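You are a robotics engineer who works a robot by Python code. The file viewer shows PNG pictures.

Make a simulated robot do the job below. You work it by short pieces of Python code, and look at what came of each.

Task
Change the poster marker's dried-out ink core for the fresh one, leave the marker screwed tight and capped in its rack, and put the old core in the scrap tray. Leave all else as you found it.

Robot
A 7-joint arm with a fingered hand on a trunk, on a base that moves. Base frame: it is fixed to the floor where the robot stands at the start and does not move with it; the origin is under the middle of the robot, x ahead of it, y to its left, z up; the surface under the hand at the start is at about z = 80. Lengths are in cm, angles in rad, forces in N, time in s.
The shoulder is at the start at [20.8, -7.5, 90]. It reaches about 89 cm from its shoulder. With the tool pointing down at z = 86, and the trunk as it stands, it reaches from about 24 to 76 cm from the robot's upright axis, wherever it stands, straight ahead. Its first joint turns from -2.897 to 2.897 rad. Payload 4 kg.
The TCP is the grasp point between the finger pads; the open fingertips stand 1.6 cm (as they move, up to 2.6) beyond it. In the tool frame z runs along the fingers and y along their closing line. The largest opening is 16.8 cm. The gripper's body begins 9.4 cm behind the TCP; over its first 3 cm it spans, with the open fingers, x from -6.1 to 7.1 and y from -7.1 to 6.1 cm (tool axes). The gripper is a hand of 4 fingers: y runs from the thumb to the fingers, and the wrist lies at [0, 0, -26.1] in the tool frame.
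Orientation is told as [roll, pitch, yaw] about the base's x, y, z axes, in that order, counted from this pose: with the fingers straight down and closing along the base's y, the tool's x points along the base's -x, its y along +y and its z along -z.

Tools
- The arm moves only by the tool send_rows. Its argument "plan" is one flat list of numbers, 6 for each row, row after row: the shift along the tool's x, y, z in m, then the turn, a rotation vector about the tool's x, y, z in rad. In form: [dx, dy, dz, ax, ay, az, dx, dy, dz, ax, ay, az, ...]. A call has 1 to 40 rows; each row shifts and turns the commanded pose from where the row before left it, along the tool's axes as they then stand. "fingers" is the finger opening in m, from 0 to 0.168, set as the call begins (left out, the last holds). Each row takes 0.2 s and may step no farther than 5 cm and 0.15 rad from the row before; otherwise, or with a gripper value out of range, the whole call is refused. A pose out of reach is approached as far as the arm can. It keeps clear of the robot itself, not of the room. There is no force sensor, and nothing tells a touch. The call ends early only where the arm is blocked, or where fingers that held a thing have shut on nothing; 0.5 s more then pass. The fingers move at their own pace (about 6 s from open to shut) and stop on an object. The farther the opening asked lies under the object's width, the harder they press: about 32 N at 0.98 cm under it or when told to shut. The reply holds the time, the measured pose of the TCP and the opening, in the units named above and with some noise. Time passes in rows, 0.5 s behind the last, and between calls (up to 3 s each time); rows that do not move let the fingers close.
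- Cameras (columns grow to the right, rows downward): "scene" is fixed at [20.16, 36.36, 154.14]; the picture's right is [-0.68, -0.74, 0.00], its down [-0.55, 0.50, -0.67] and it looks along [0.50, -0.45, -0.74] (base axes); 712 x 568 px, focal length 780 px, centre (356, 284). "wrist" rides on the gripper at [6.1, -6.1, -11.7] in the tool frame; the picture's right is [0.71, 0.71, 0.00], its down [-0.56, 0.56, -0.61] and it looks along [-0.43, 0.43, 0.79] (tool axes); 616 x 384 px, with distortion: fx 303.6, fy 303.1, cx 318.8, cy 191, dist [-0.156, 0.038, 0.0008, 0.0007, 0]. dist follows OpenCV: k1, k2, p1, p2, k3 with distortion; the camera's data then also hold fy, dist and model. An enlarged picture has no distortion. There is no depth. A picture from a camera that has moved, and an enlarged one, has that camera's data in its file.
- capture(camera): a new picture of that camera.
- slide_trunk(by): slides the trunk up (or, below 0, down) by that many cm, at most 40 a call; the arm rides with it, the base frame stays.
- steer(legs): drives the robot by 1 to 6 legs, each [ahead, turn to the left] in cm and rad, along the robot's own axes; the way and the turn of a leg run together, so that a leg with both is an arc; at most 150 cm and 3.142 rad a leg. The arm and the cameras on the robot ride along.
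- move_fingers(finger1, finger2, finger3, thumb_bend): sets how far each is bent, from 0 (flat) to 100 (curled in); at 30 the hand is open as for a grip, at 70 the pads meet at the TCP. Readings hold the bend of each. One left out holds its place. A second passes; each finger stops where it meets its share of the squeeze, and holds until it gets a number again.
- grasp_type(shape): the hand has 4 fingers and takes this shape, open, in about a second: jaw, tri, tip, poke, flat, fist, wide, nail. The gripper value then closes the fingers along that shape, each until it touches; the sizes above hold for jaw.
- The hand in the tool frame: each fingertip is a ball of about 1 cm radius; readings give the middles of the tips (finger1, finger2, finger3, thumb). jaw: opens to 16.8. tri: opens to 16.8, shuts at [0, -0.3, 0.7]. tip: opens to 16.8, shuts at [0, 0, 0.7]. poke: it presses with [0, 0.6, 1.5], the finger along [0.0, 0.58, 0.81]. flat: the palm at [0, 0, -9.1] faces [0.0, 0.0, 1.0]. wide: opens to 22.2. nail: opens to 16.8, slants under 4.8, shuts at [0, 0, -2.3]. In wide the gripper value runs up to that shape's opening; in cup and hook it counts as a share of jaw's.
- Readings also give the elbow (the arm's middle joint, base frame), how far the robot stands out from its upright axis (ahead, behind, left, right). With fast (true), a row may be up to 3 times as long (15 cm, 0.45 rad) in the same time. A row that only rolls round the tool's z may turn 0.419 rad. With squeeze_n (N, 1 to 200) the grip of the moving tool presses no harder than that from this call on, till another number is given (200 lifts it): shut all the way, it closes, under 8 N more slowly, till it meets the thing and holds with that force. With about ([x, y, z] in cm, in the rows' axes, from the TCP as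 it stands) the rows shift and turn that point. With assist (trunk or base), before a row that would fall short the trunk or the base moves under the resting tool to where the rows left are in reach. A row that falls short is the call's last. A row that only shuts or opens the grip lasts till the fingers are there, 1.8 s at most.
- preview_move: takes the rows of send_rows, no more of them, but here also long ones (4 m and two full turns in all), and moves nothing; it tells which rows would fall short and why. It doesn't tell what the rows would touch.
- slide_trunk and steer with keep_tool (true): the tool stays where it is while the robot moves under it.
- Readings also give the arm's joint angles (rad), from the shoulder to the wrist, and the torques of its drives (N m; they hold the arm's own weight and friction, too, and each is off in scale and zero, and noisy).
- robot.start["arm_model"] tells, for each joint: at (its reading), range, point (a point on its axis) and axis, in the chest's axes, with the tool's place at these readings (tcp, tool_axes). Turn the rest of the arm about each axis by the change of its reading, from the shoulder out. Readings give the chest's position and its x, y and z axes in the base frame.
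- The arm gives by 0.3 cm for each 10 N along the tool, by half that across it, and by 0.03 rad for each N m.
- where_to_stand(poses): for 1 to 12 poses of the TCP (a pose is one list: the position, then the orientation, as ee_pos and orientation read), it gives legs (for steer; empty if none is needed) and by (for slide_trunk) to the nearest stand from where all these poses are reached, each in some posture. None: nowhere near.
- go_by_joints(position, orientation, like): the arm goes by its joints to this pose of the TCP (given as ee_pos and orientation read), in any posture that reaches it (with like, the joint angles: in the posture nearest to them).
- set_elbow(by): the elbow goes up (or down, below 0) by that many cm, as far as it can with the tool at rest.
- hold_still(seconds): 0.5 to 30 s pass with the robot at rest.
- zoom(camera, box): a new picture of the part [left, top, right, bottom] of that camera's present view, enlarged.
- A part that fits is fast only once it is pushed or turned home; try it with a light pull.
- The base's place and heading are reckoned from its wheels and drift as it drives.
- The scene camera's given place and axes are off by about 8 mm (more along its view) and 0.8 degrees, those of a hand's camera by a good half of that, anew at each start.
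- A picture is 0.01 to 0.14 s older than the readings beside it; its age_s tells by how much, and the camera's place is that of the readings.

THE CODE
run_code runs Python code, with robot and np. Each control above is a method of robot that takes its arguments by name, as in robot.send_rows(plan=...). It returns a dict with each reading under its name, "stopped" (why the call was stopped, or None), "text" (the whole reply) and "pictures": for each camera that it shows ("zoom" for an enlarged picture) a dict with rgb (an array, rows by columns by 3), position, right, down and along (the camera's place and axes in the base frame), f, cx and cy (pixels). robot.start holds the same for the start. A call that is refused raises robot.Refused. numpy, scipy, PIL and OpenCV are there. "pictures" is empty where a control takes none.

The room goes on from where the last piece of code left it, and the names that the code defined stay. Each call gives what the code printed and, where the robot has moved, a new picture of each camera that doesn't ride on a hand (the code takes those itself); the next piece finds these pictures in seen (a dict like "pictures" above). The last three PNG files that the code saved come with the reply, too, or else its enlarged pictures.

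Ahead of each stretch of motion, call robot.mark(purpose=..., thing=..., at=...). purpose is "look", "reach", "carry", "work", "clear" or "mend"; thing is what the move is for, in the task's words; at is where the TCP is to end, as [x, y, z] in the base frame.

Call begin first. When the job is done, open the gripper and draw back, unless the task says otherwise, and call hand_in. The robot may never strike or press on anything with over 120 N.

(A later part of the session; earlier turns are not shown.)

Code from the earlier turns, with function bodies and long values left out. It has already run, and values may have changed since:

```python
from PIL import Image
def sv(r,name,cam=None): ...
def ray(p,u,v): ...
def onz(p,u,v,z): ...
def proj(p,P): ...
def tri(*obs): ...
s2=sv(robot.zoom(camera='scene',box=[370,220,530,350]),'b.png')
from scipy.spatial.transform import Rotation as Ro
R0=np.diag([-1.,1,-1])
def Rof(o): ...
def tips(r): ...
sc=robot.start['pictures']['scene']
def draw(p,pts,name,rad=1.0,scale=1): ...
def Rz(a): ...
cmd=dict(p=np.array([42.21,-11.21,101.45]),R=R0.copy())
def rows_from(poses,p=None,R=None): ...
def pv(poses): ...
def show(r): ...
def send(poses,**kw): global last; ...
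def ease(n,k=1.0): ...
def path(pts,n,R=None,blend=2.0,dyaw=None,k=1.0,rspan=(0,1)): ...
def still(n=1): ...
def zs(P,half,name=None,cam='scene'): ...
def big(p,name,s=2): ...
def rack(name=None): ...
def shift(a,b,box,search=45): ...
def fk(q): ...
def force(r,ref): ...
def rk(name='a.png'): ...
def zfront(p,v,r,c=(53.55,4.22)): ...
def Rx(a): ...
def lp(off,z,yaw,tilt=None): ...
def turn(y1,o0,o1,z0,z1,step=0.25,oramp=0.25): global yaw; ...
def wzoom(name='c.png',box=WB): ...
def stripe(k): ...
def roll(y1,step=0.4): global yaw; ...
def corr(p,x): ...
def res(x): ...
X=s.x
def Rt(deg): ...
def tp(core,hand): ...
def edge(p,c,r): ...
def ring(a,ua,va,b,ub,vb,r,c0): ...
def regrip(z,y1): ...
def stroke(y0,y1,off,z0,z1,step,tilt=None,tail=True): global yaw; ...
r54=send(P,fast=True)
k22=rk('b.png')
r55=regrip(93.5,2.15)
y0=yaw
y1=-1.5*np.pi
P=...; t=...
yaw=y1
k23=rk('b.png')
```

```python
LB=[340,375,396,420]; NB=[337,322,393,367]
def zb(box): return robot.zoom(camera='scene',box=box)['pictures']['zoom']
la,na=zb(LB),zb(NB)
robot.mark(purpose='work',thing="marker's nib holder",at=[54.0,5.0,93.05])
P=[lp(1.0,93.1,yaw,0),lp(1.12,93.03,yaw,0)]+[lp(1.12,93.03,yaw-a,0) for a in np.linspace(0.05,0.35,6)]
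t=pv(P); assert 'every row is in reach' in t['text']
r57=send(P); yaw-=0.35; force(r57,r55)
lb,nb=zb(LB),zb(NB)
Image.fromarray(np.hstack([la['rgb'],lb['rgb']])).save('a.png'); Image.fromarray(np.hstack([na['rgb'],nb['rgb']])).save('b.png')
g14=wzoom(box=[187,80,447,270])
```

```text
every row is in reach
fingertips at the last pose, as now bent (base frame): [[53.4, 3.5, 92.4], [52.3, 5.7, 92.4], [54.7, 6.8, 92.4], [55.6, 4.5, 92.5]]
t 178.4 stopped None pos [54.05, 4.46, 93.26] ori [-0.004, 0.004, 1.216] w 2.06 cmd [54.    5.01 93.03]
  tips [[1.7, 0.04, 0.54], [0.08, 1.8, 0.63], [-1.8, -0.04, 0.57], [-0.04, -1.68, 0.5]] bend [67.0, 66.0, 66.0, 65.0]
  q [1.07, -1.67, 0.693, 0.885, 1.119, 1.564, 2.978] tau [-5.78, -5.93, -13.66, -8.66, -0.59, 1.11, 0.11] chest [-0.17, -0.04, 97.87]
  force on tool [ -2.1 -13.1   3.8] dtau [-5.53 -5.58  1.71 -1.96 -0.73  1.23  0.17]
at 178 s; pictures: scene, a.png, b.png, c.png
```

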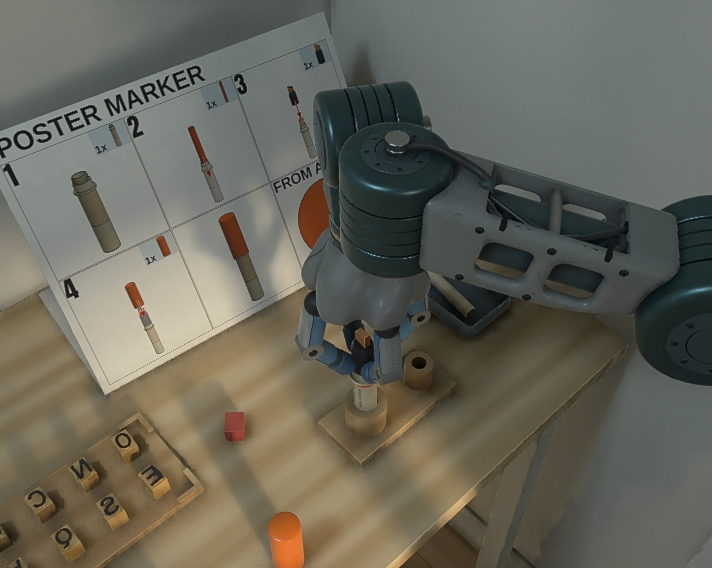

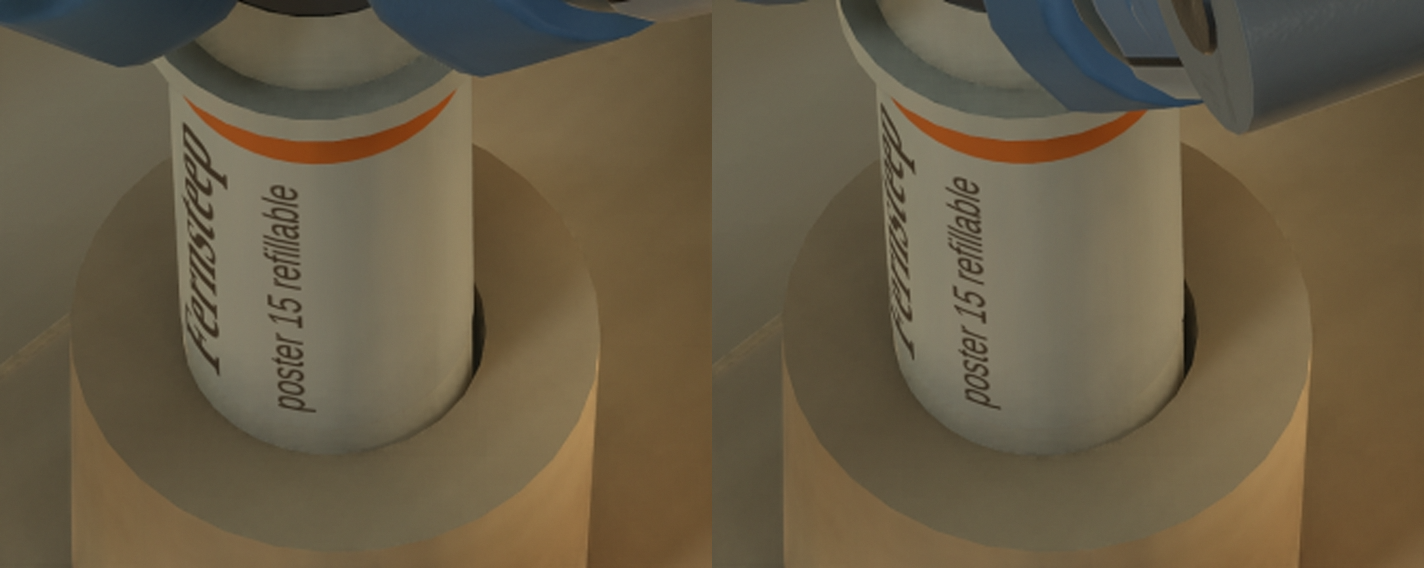

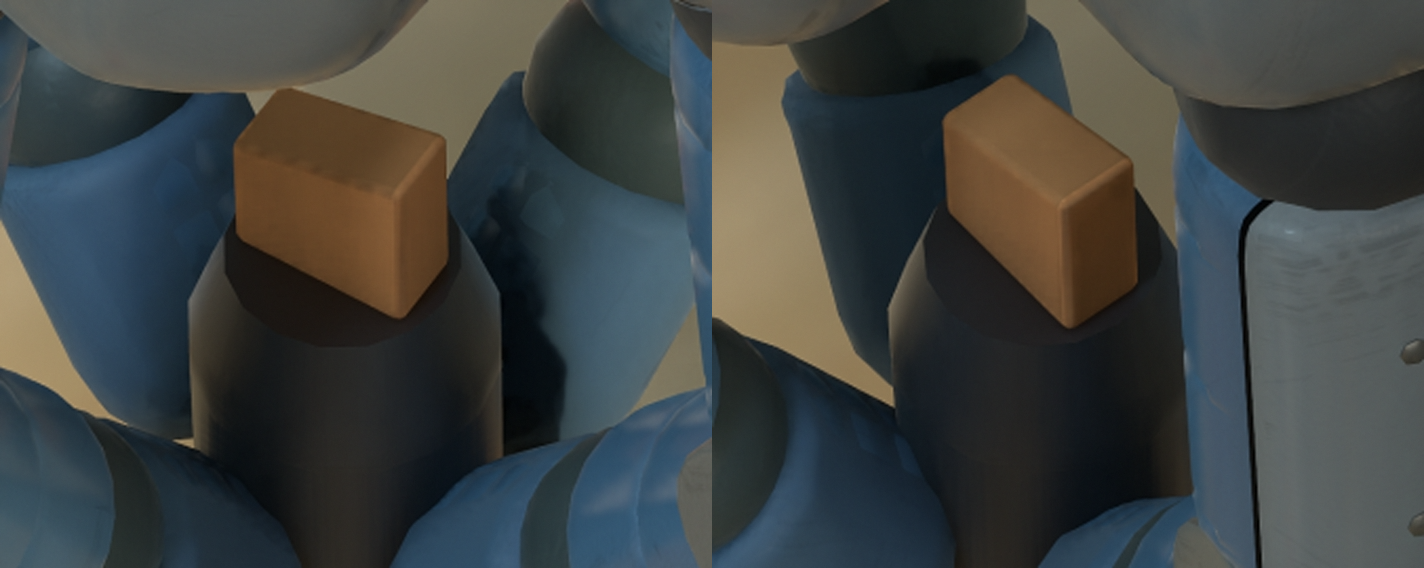

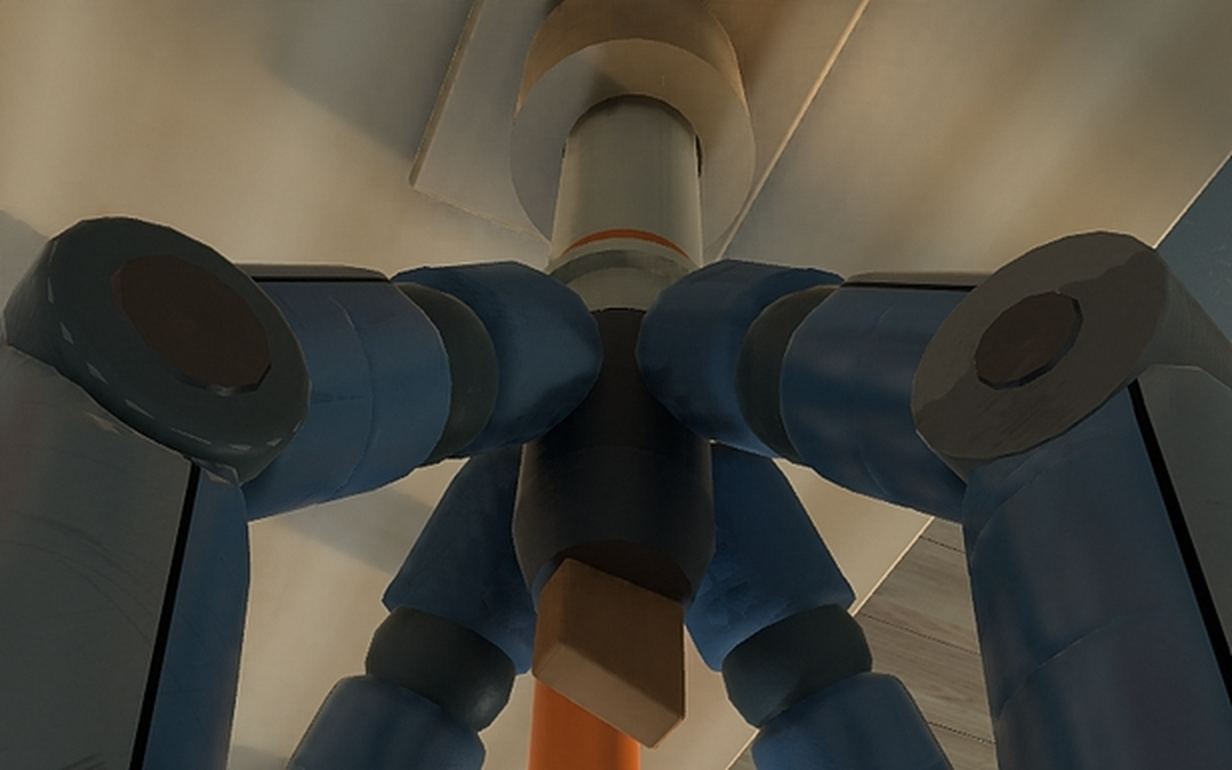

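```python
P=[lp(1.25,92.97,yaw,0),lp(1.35,92.92,yaw,0)]+[lp(1.35,92.92,yaw-a,0) for a in np.linspace(0.04,0.24,6)]
t=pv(P); assert 'every row is in reach' in t['text']
r58=send(P); yaw-=0.24; force(r58,r55)
lc,nc=zb(LB),zb(NB)
Image.fromarray(np.hstack([lb['rgb'],lc['rgb']])).save('a.png'); Image.fromarray(np.hstack([nb['rgb'],nc['rgb']])).save('b.png')
g15=wzoom(box=[187,80,447,270])
```

```text
every row is in reach
fingertips at the last pose, as now bent (base frame): [[53.1, 3.9, 92.3], [52.5, 6.3, 92.3], [55.0, 6.8, 92.3], [55.4, 4.3, 92.4]]
t 180.2 stopped None pos [54.01, 4.43, 93.24] ori [-0.002, 0.006, 0.981] w 2.07 cmd [54.    5.24 92.92]
  tips [[1.74, 0.02, 0.67], [0.08, 1.8, 0.63], [-1.8, -0.04, 0.57], [-0.04, -1.68, 0.5]] bend [66.0, 66.0, 66.0, 65.0]
  q [0.969, -1.583, 0.679, 0.899, 1.325, 1.566, 3.021] tau [-8.47, -6.74, -12.79, -8.87, -0.92, 2.15, 0.41] chest [-0.25, -0.25, 97.54]
  force on tool [ -4.2 -18.    6.8] dtau [-8.22 -6.39  2.58 -2.17 -1.06  2.27  0.47]
at 180 s; pictures: scene, a.png, b.png, c.png
```

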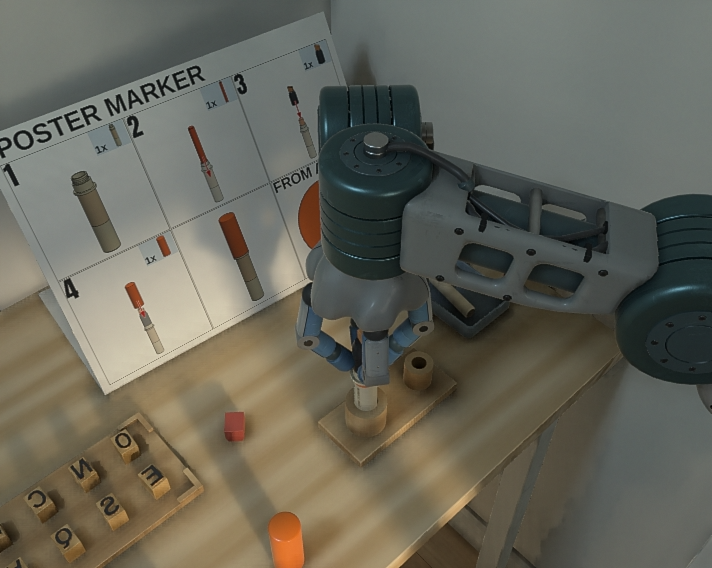

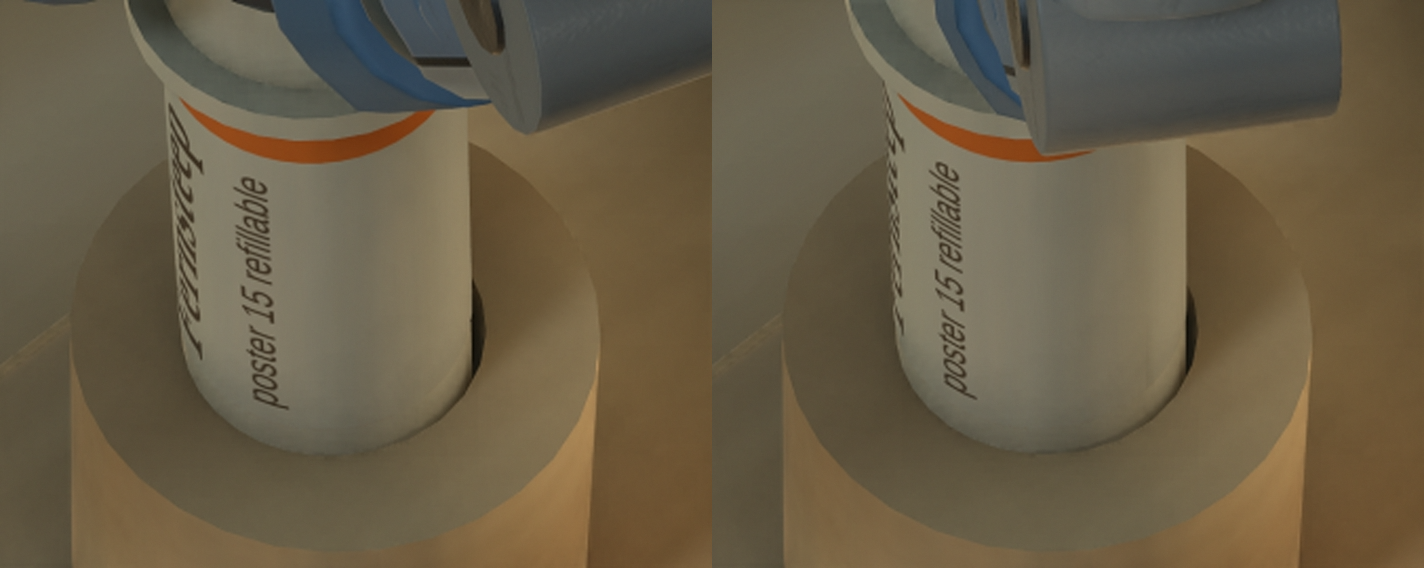

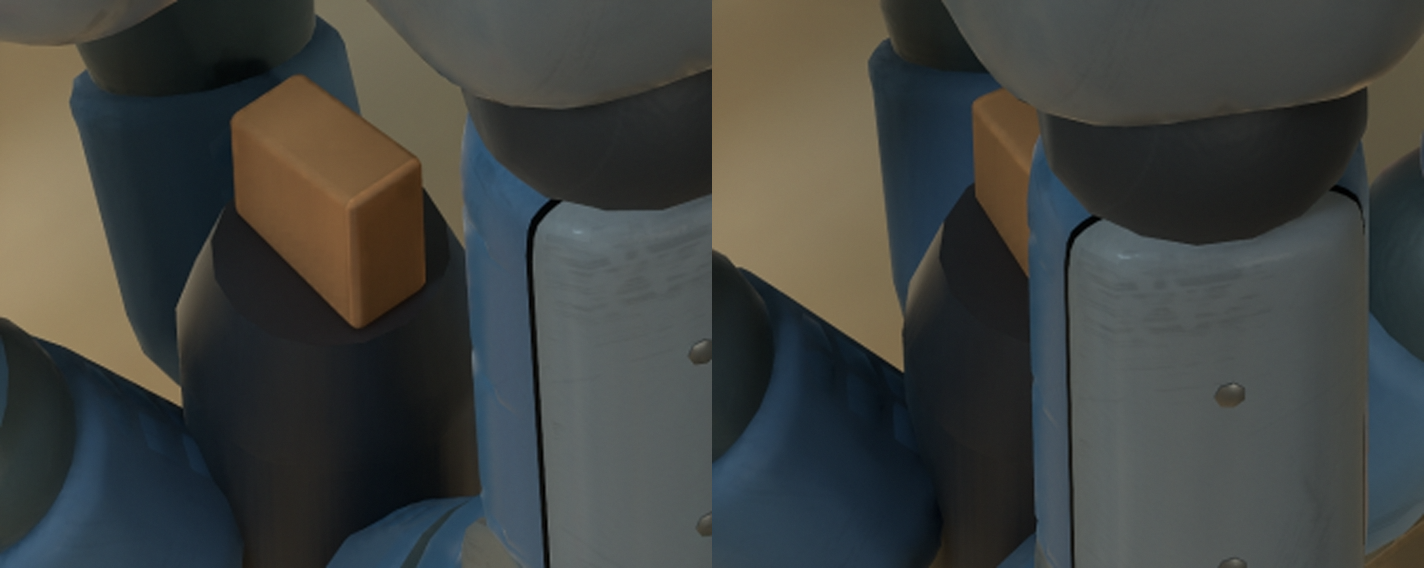

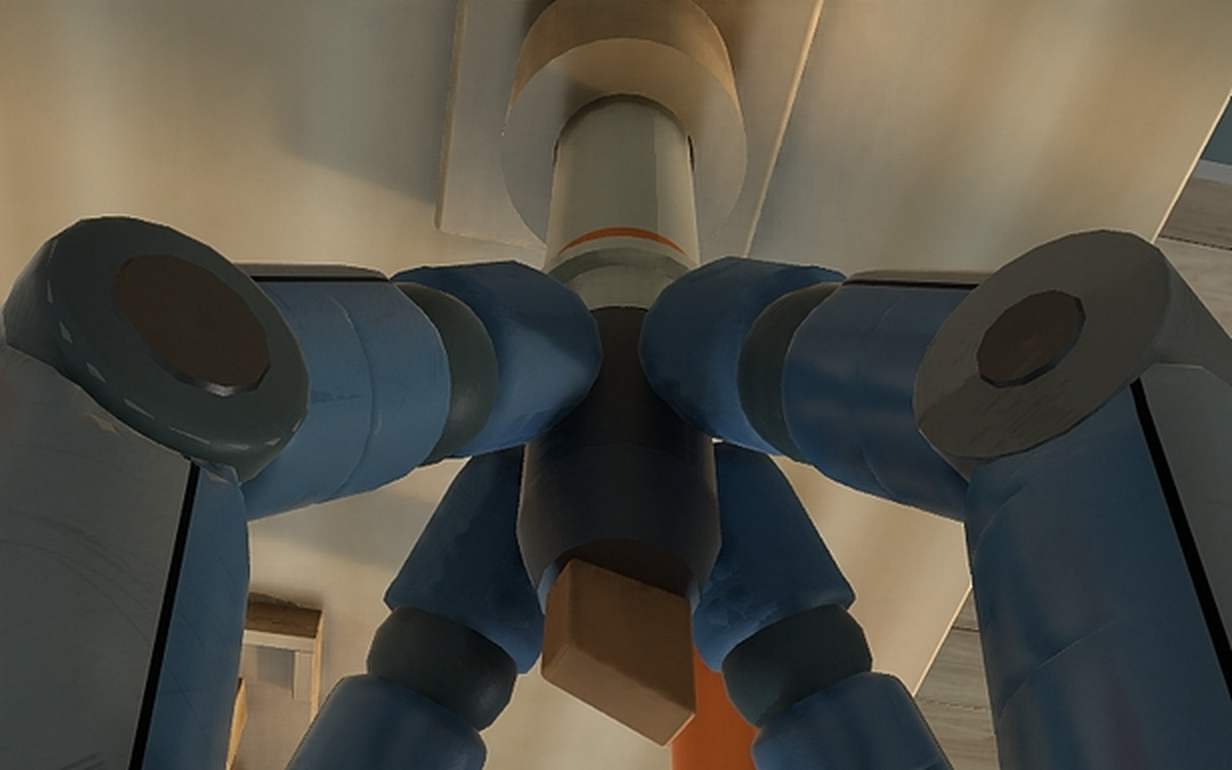

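```python
robot.mark(purpose='work',thing="marker in its rack",at=[54.0,3.89,93.3])
P=[lp(o,z,yaw,0) for o,z in ((1.1,93.05),(0.7,93.2),(0.3,93.3),(0,93.4))]
P+=turn(-3.4,0,0,93.42,93.4,step=0.3)+[lp(0,93.28,-3.4)]
t=pv(P); assert 'every row is in reach' in t['text']
r59=send(P,fast=True)
robot.mark(purpose='clear',thing="marker's nib holder",at=[54.0,3.89,100])
r60=send(still(2),fingers=0.048)
k24=rk('a.png')
CP=np.array([48.0,19.6])
robot.mark(purpose='reach',thing="marker's cap",at=[CP[0],CP[1],84.8])
P=path([(54,3.89,101),(CP[0],CP[1],101),(CP[0],CP[1],89.8)],16,dyaw=-np.pi-yaw,blend=[1.5,7],k=0.8); yaw=-np.pi
r61=send(P); print(r61['elbow'])
gc=wzoom(box=[207,90,427,270])
```

```text
every row is in reach
fingertips at the last pose, as now bent (base frame): [[55.7, 3.5, 92.6], [53.5, 2.2, 92.7], [52.3, 4.4, 92.7], [54.4, 5.6, 92.8]]
t 183.2 stopped None pos [53.97, 3.94, 93.32] ori [-0.002, 0.0, 2.885] w 2.05 cmd [54.    3.89 93.28]
  tips [[1.73, -0.05, 0.62], [0.08, 1.8, 0.63], [-1.92, -0.02, 0.6], [-0.04, -1.68, 0.5]] bend [67.0, 66.0, 66.0, 65.0]
  q [1.25, -1.765, 0.684, 0.883, 0.545, 1.574, 1.799] tau [0.46, -1.07, -15.4, -7.72, 0.16, 0.02, -0.01] chest [-0.1, -0.04, 97.42]
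t 184.5 stopped None pos [53.98, 3.95, 93.35] ori [-0.003, -0.001, 2.879] w 4.76 cmd [54.    3.89 93.28]
  tips [[3.38, -0.03, 0.68], [0.11, 3.32, 0.7], [-3.38, -0.01, 0.63], [-0.09, -3.29, 0.7]] bend [59.0, 59.0, 59.0, 59.0]
  q [1.253, -1.766, 0.686, 0.878, 0.546, 1.576, 1.799] tau [0.26, -0.5, -15.38, -7.29, 0.08, -0.09, -0.05] chest [-0.1, -0.03, 97.42]
  rack (-0.02, 0.02, 1.0) (0.17, -0.01, 0.83) sock (0.02, -0.02, 1.0) text (-0.59, 1.47, 0.88) collar (0.16, -45.0, 0.66)
t 188.1 stopped None pos [47.95, 19.6, 89.7] ori [-0.002, 0.002, 3.136] w 4.76 cmd [48.  19.6 89.8]
  tips [[3.38, -0.03, 0.68], [0.11, 3.32, 0.7], [-3.38, -0.01, 0.63], [-0.09, -3.29, 0.7]] bend [59.0, 59.0, 59.0, 59.0]
  q [0.574, -1.368, 0.325, 1.573, -0.002, 1.243, 2.372] tau [0.73, -0.79, -12.43, -7.19, -0.02, -0.18, 0.0] chest [-0.01, -0.02, 97.83]
[28.08, -0.51, 121.4]
at 188 s; pictures: scene, a.png, c.png
```

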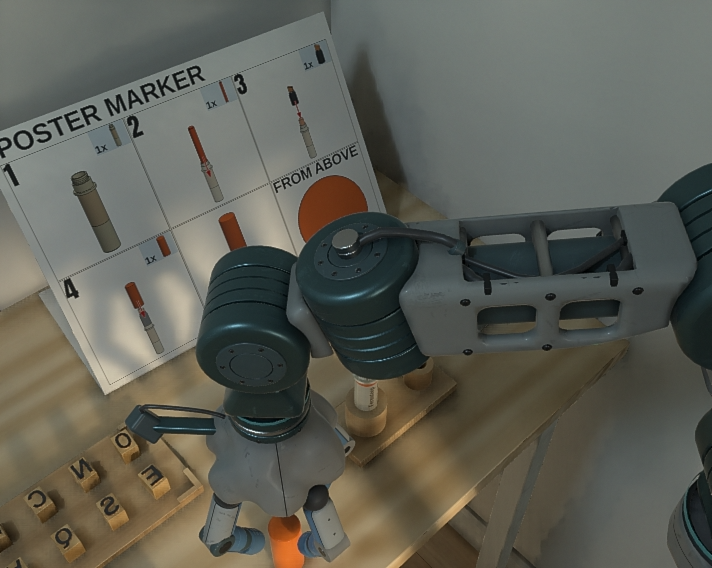

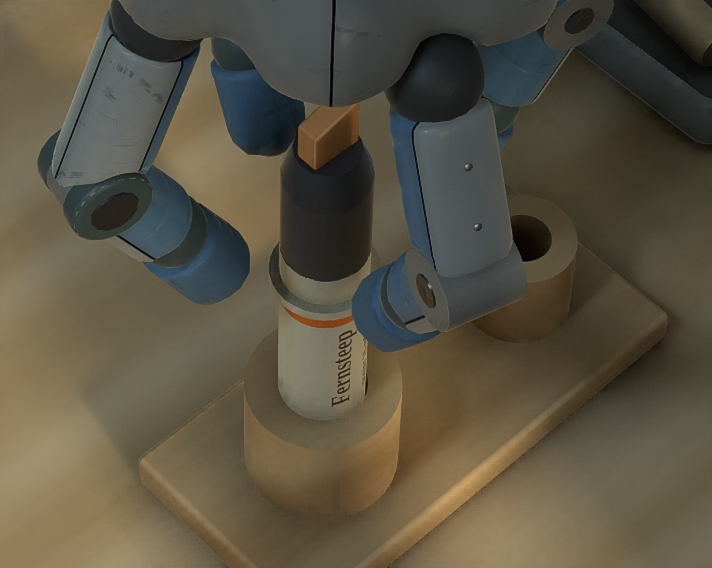

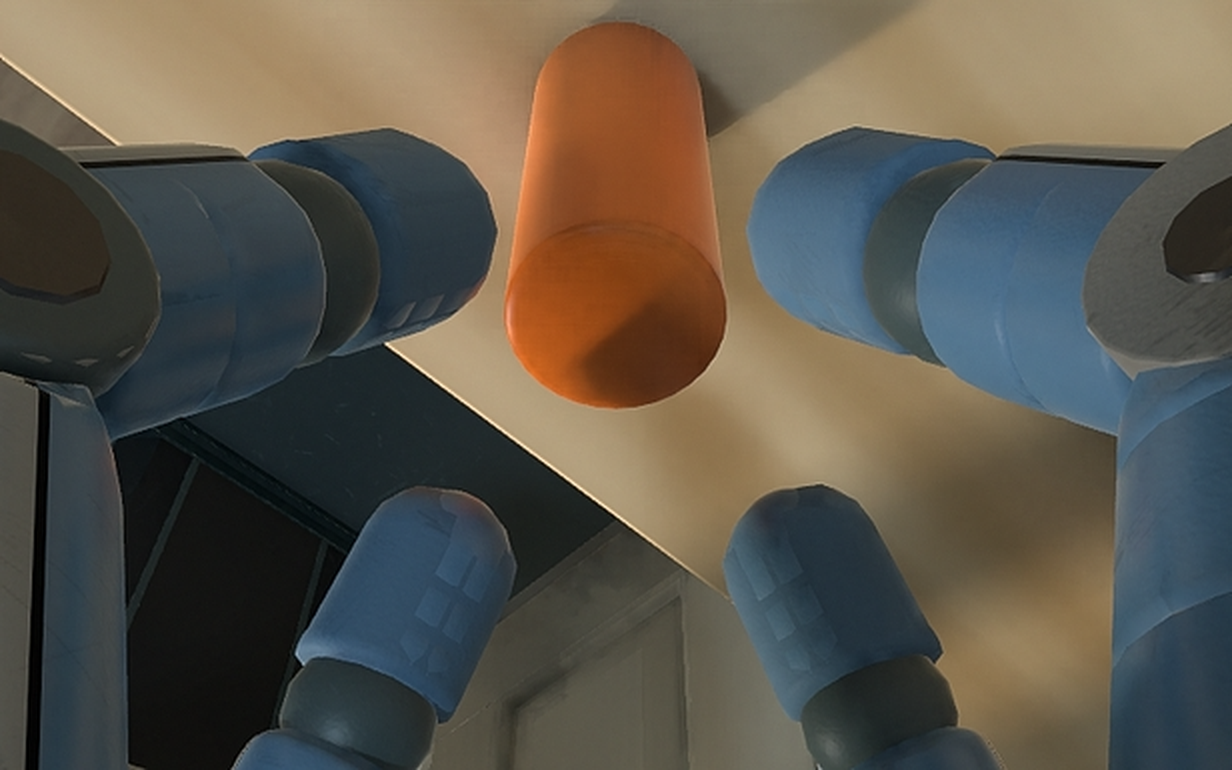

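```python
Pw=onz(corr(gc,X),308,158,87.25); print(Pw)
CP2=CP+0.8*np.clip(Pw[:2]-np.array(r61['ee_pos'][:2]),-0.2,0.2); print(CP2)
r62=send(path([(CP2[0],CP2[1],84.8)],6),fingers=0.04)
r63=send(still(1),fingers=0.0,squeeze_n=32); force(r63,r62)
assert 2.1<r63['gripper_width']<3.2
robot.mark(purpose='carry',thing="marker's cap",at=[54.0,3.95,95.0])
r64=send(path([(CP2[0],CP2[1],104.3),(54.0,3.98,104.3),(54.0,3.98,102.5)],18,blend=[7,1.3],k=0.85))
sh2=zs((53.55,4.2,98),55,'a.png')
gh2=wzoom(box=[207,80,427,260])
```

```text
[48.007 19.758 87.25 ]
[48.046 19.727]
t 189.5 stopped None pos [48.18, 19.76, 84.78] ori [-0.002, 0.002, 3.136] w 3.91 cmd [48.046 19.727 84.8  ]
  tips [[2.96, 0.08, 0.72], [-0.01, 2.97, 0.7], [-2.97, 0.02, 0.63], [0.04, -2.93, 0.66]] bend [60.0, 60.0, 60.0, 61.0]
  q [0.59, -1.386, 0.393, 1.653, -0.002, 1.094, 2.374] tau [0.62, -0.91, -12.78, -6.92, 0.08, -0.2, -0.05] chest [-0.02, -0.03, 97.83]
t 191.0 stopped None pos [48.18, 19.75, 84.81] ori [-0.002, 0.002, 3.136] w 2.53 cmd [48.046 19.727 84.8  ]
  tips [[1.89, 0.11, 0.64], [0.01, 2.28, 0.74], [-2.23, 0.01, 0.69], [0.05, -1.82, 0.58]] bend [66.0, 64.0, 64.0, 64.0]
  q [0.59, -1.388, 0.391, 1.653, -0.002, 1.094, 2.374] tau [0.18, -0.46, -12.58, -7.21, 0.08, -0.1, -0.06] chest [-0.02, -0.03, 97.83]
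  force on tool [ 0.1  0.1 -0.1] dtau [-0.44  0.45  0.2  -0.29  0.    0.1  -0.01]
t 195.1 stopped None pos [53.92, 3.94, 102.45] ori [-0.002, 0.0, 3.136] w 2.41 cmd [ 54.     3.98 102.5 ]
  tips [[1.89, 0.11, 0.64], [-0.06, 2.17, 0.54], [-2.23, 0.01, 0.69], [-0.06, -1.89, 0.64]] bend [66.0, 64.0, 64.0, 65.0]
  q [0.661, -1.052, 0.22, 1.276, 0.021, 1.646, 1.946] tau [0.14, -0.35, -11.02, -7.61, 0.03, -0.1, -0.02] chest [-0.02, -0.03, 97.87]
at 195 s; pictures: scene, a.png, c.png
```

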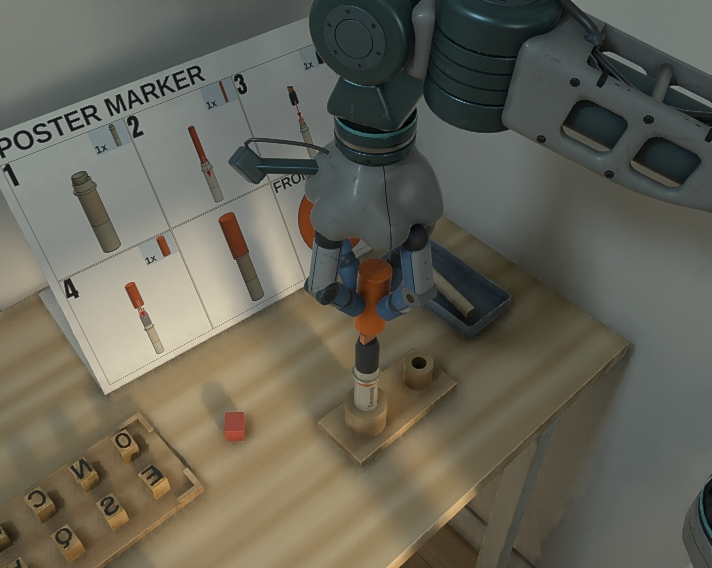

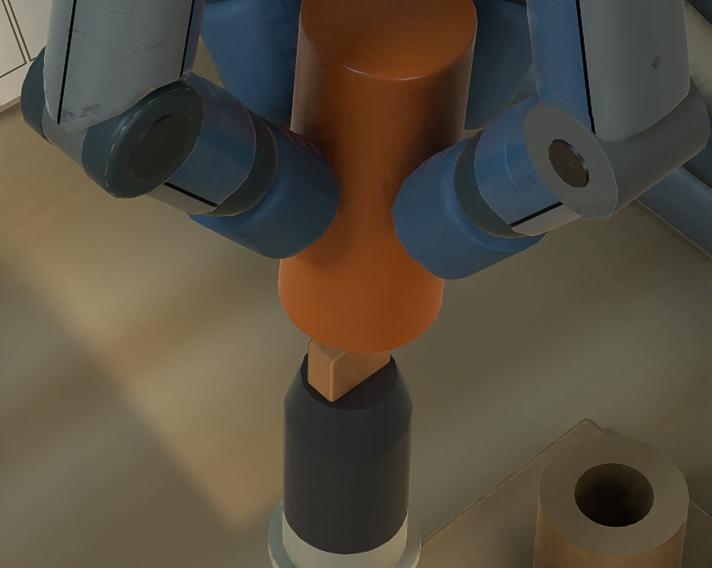

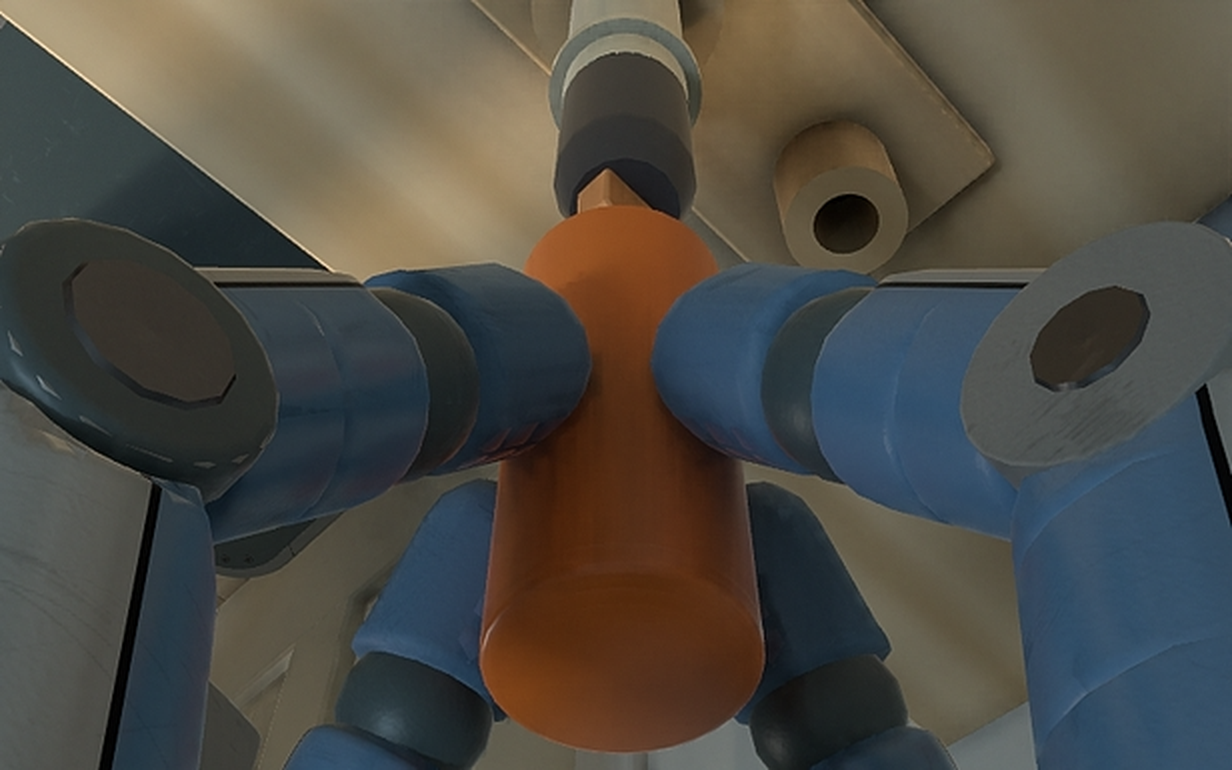

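```python
Rc=Ro.from_rotvec(0.052*np.array([-0.738,0.675,0])).as_matrix()@cmd['R']
KP=np.array([54.32,4.25])
P=path([(KP[0],KP[1],101.3)],4,R=Rc,k=0.3)+[(np.array([KP[0],KP[1],z]),Rc) for z in (100.6,99.9,99.4)]
r65=send(P); force(r65,r64)
sh3=zs((53.55,4.2,96),55,'a.png')
gh3=wzoom(box=[207,80,427,260])
```

```text
t 197.0 stopped None pos [54.29, 4.22, 99.42] ori [0.035, -0.039, 3.14] w 2.44 cmd [54.32  4.25 99.4 ]
  tips [[1.89, 0.11, 0.64], [-0.06, 2.17, 0.54], [-2.23, 0.01, 0.69], [-0.06, -1.89, 0.64]] bend [66.0, 64.0, 64.0, 65.0]
  q [0.724, -1.079, 0.33, 1.23, -0.314, 1.63, 2.241] tau [-0.11, 0.05, -12.18, -7.16, 0.16, -0.09, -0.09] chest [-0.01, -0.03, 97.87]
  force on tool [ 0.2  0.1 -1.5] dtau [-0.25  0.4  -1.16  0.45  0.13  0.01 -0.07]
at 197 s; pictures: scene, a.png, c.png
```

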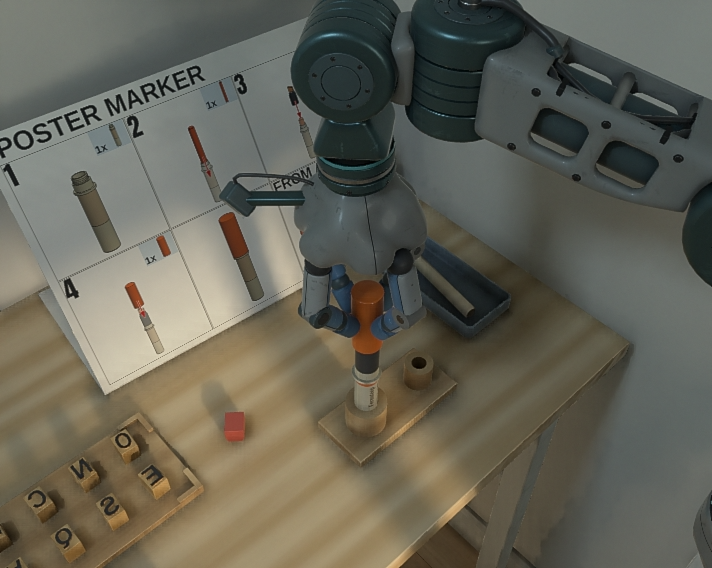

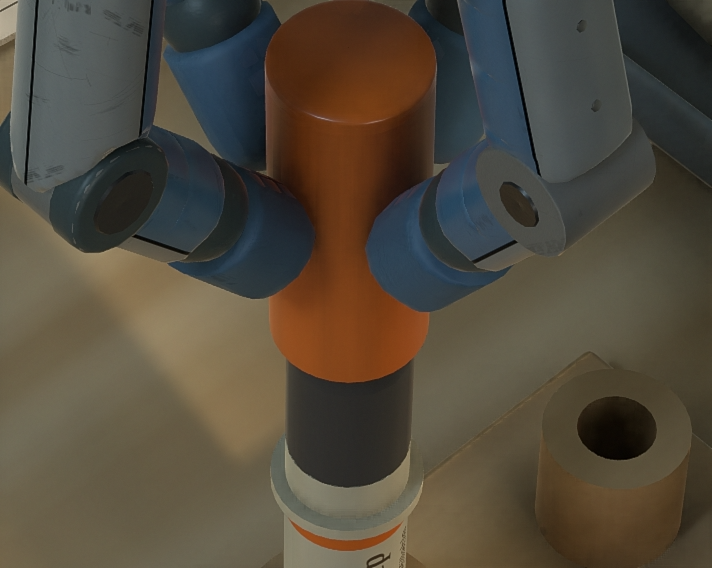

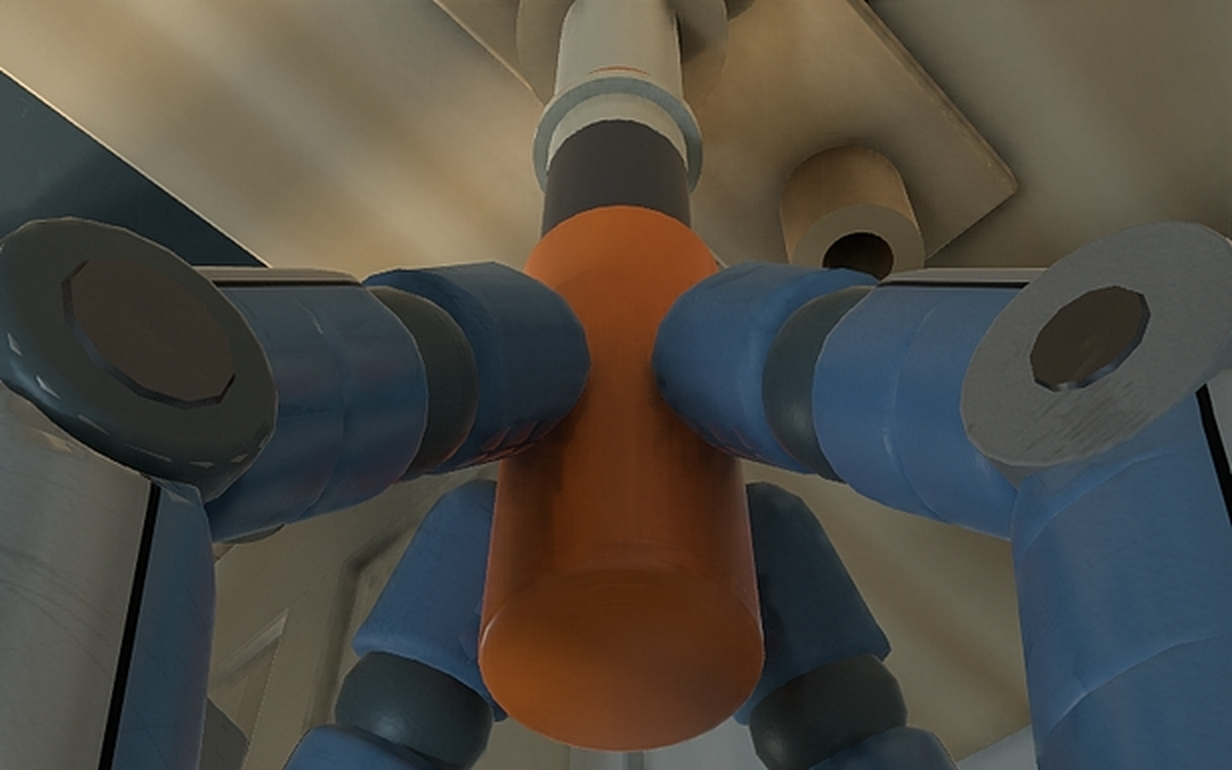

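```python
KP=np.array([54.25,4.25])
robot.mark(purpose='work',thing="marker's cap",at=[KP[0],KP[1],95.0])
P=[(np.array([KP[0],KP[1],z]),Rc) for z in (99.0,98.3,97.5,96.7,96.0,95.5,95.1,94.8,94.55,94.35)]
r66=send(P); force(r66,r65)
k25=rk('a.png'); print(stripe(k25))
p=zs((53.55,4.25,90),25,'b.png')
g=wzoom()
```

```text
t 199.5 stopped None pos [54.16, 4.31, 94.89] ori [0.031, -0.031, 3.141] w 2.47 cmd [54.25  4.25 94.35]
  tips [[1.89, 0.11, 0.64], [-0.06, 2.17, 0.54], [-2.16, 0.02, 0.65], [-0.06, -1.89, 0.64]] bend [66.0, 64.0, 64.0, 65.0]
  q [1.066, -1.429, 0.602, 0.979, -0.543, 1.607, 2.478] tau [-0.14, -0.38, -9.71, -3.48, 0.09, -0.26, -0.09] chest [-0.02, 0.01, 98.0]
  force on tool [ 1.4 -0.6  7.5] dtau [-0.03 -0.43  2.47  3.68 -0.07 -0.17  0.  ]
  rack (-0.02, 0.02, 0.99) (0.36, 0.19, 0.74) sock (0.02, 0.01, 1.0) text (-3.42, 2.73, 0.9) collar (-4.73, 3.7, 0.94)
325.67
at 200 s; pictures: scene, a.png, b.png, c.png
```

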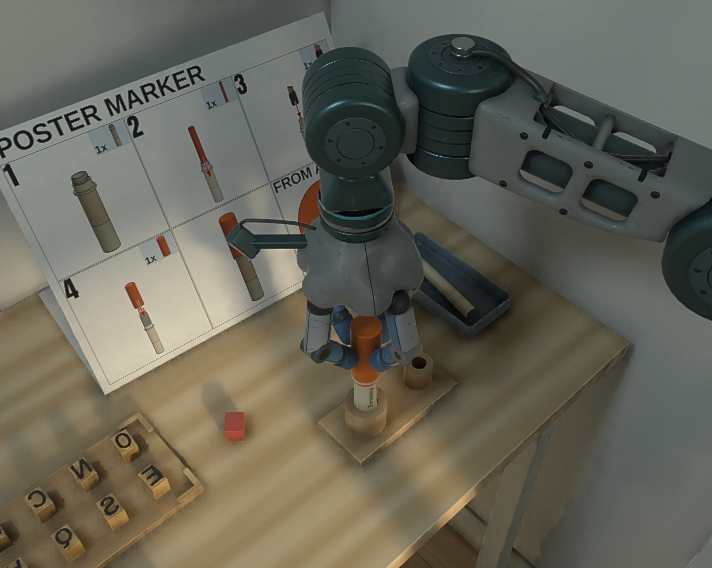

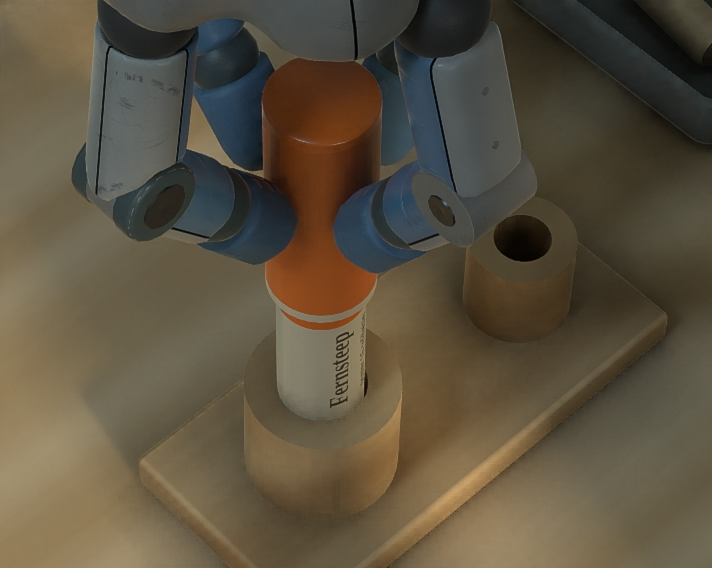

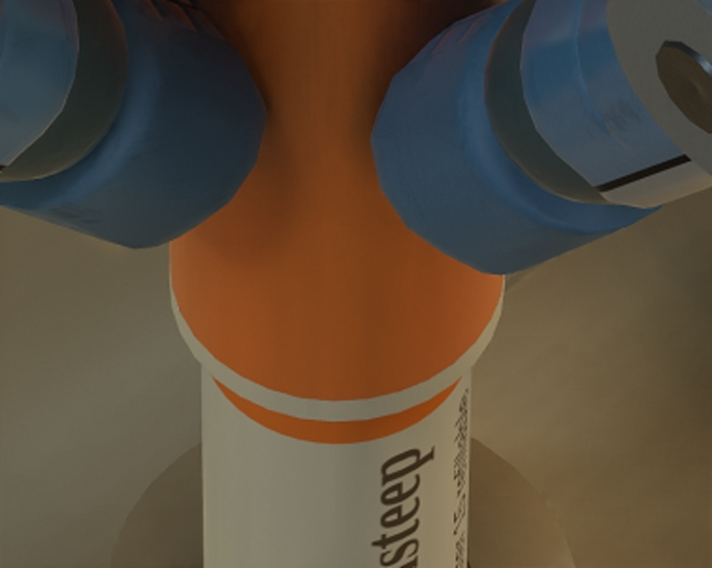

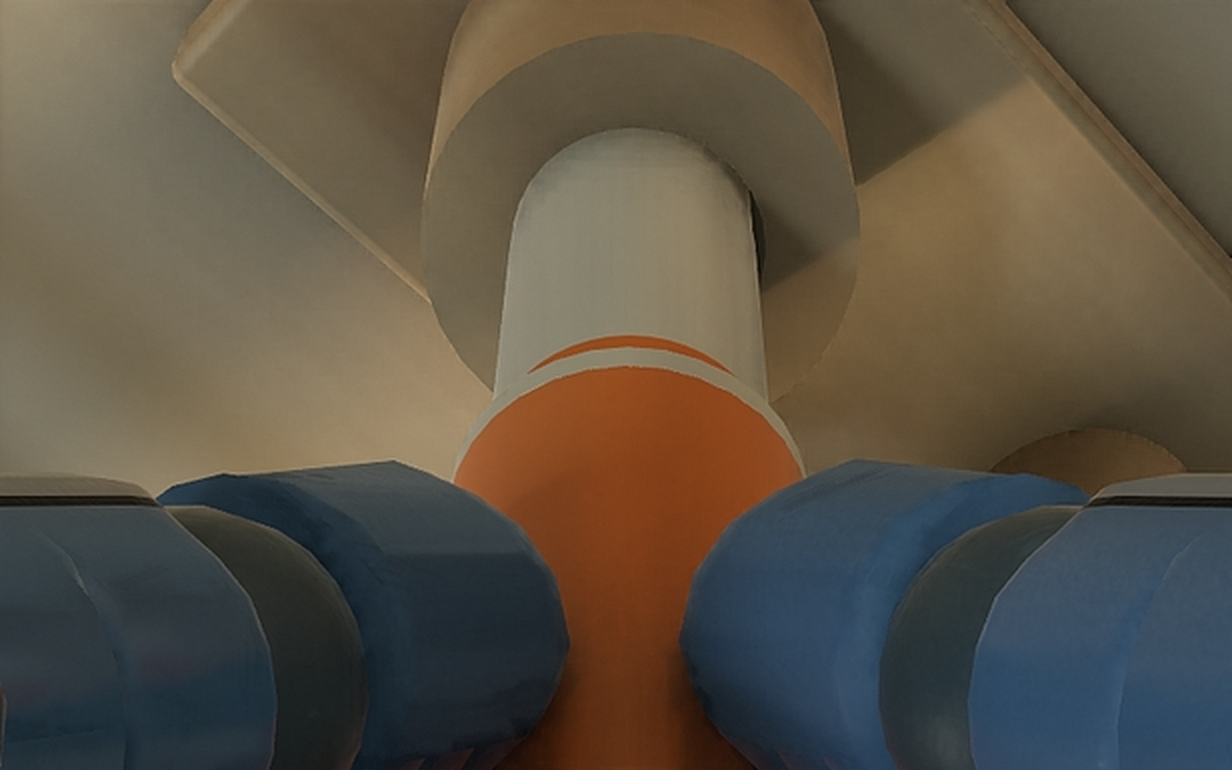

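```python
KP=np.array([54.23,4.12])
robot.mark(purpose='work',thing="marker's cap",at=[KP[0],KP[1],95.6])
r67=send(path([(KP[0],KP[1],95.6)],4)); force(r67,r66)
k26=rk('a.png'); print(stripe(k26))
p=zs((53.55,4.25,90.5),25,'b.png')
```

```text
t 200.8 stopped None pos [54.22, 4.29, 95.61] ori [0.033, -0.036, 3.14] w 2.47 cmd [54.23  4.12 95.6 ]
  tips [[1.89, 0.11, 0.64], [-0.06, 2.17, 0.54], [-2.16, 0.02, 0.65], [-0.06, -1.89, 0.64]] bend [66.0, 64.0, 64.0, 64.0]
  q [1.004, -1.363, 0.545, 1.042, -0.508, 1.604, 2.44] tau [0.56, -0.9, -14.02, -6.94, 0.15, 0.22, 0.0] chest [0.07, 0.04, 97.92]
  force on tool [  0.9   0.7 -11.1] dtau [ 0.7  -0.52 -4.31 -3.46  0.06  0.48  0.09]
  rack (-0.01, 0.01, 1.0) (0.28, 0.16, 0.85) sock (0.01, -0.01, 1.0) text (0.8, -16.86, 0.72) collar (-1.69, -17.19, 0.94)
286.0
at 201 s; pictures: scene, a.png, b.png
```

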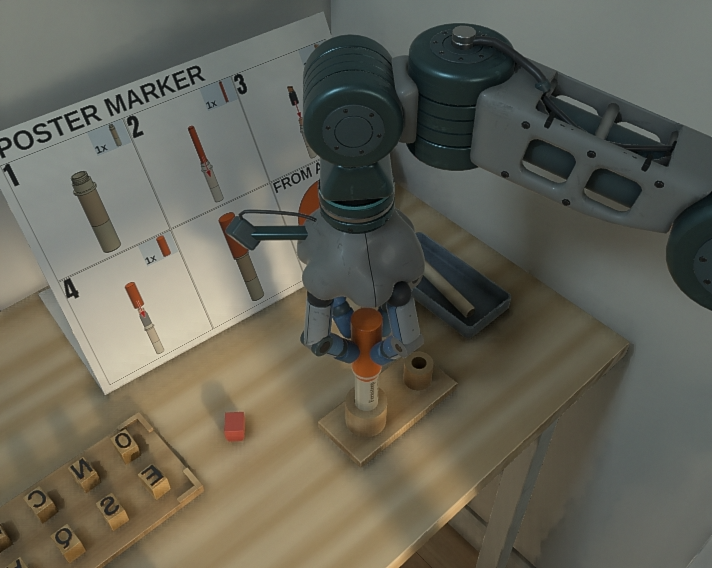

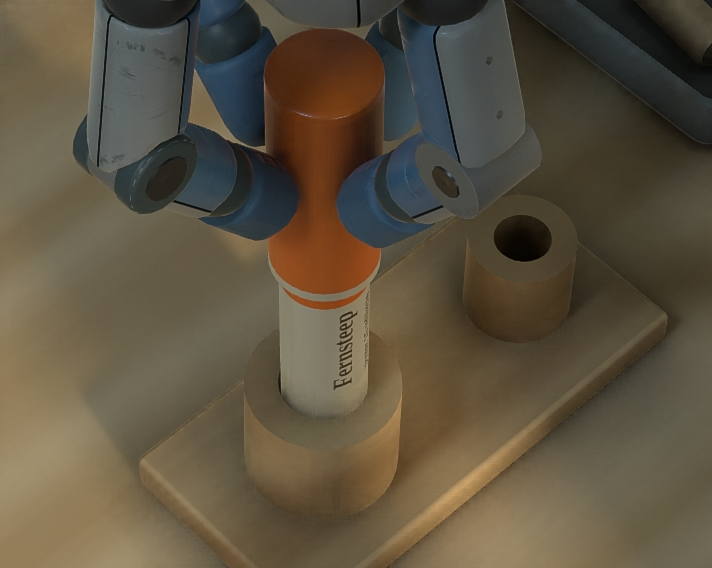

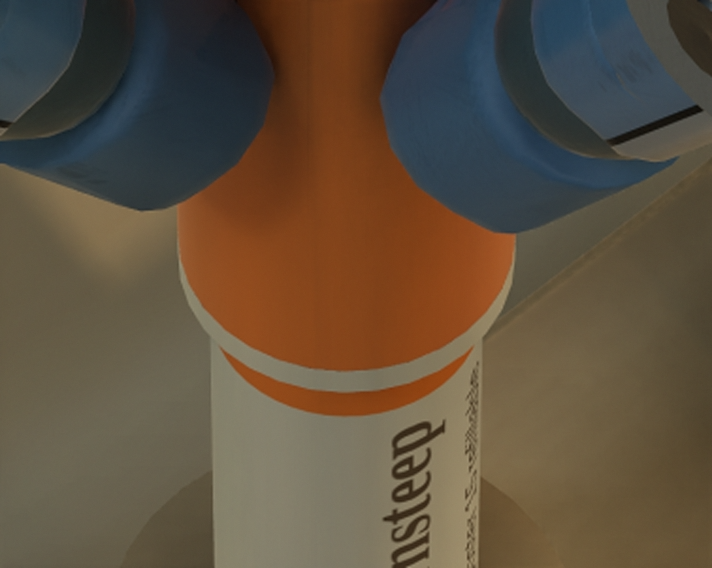

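```python
robot.mark(purpose='carry',thing="marker in its rack",at=[KP[0],KP[1],94.8])
r68=send(path([(KP[0]-0.03,KP[1],94.78)],3))
robot.mark(purpose='clear',thing="marker",at=[46,-5,109])
P=still(2)+path([(KP[0],KP[1],106),(46,-5,109)],14,R=Rz(-np.pi)@R0,blend=4,rspan=(0.25,1))
r69=send(P,fingers=0.09); print(r69['elbow'])
k27=rk('a.png')
p=robot.zoom(camera='scene',box=[370,220,530,350])['pictures']['zoom']; Image.fromarray(p['rgb']).save('b.png')
print('tray shift px',shift(s2,p,(40,150,100,240),30),shift(s2,p,(400,440,490,530),30))
now=robot.capture(camera='scene')['pictures']['scene']
for n,bx in dict(cube=(220,408,250,445),letters=(60,425,175,535),sheet=(10,60,220,170)).items(): print(n,shift(sc,now,bx,8))
```

```text
t 201.9 stopped None pos [54.28, 4.22, 94.93] ori [0.04, -0.032, 3.138] w 2.47 cmd [54.2   4.12 94.78]
  tips [[1.89, 0.11, 0.64], [-0.06, 2.17, 0.54], [-2.16, 0.02, 0.65], [-0.06, -1.89, 0.64]] bend [66.0, 64.0, 64.0, 65.0]
  q [1.073, -1.436, 0.607, 0.967, -0.548, 1.62, 2.484] tau [0.23, 0.23, -13.71, -5.91, 0.17, 0.33, -0.09] chest [0.05, 0.05, 97.93]
t 206.5 stopped None pos [46.07, -5.0, 109.05] ori [-0.001, -0.003, 3.138] w 8.94 cmd [ 46.  -5. 109.]
  tips [[5.41, 0.01, 0.65], [-0.02, 5.41, 0.65], [-5.49, 0.03, 0.73], [-0.05, -5.4, 0.66]] bend [49.0, 49.0, 49.0, 49.0]
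  q [0.756, -0.981, -0.061, 1.372, -0.005, 1.833, 1.803] tau [0.17, 0.01, -6.62, -7.24, 0.04, 0.01, -0.07] chest [0.06, 0.03, 97.94]
[19.89, -10.93, 124.27]
  rack (-0.0, 0.0, 1.0) (0.09, 0.07, 0.99) sock (0.01, -0.02, 1.0) text (3.03, -0.02, 0.99) collar (2.77, 0.08, 0.98)
tray shift px (-3.92, -3.24, 0.99) (-4.35, -4.05, 0.71)
cube (0.0, -0.02, 1.0)
letters (0.0, 0.0, 1.0)
sheet (-0.0, -0.0, 1.0)
at 207 s; pictures: scene, a.png, b.png
```

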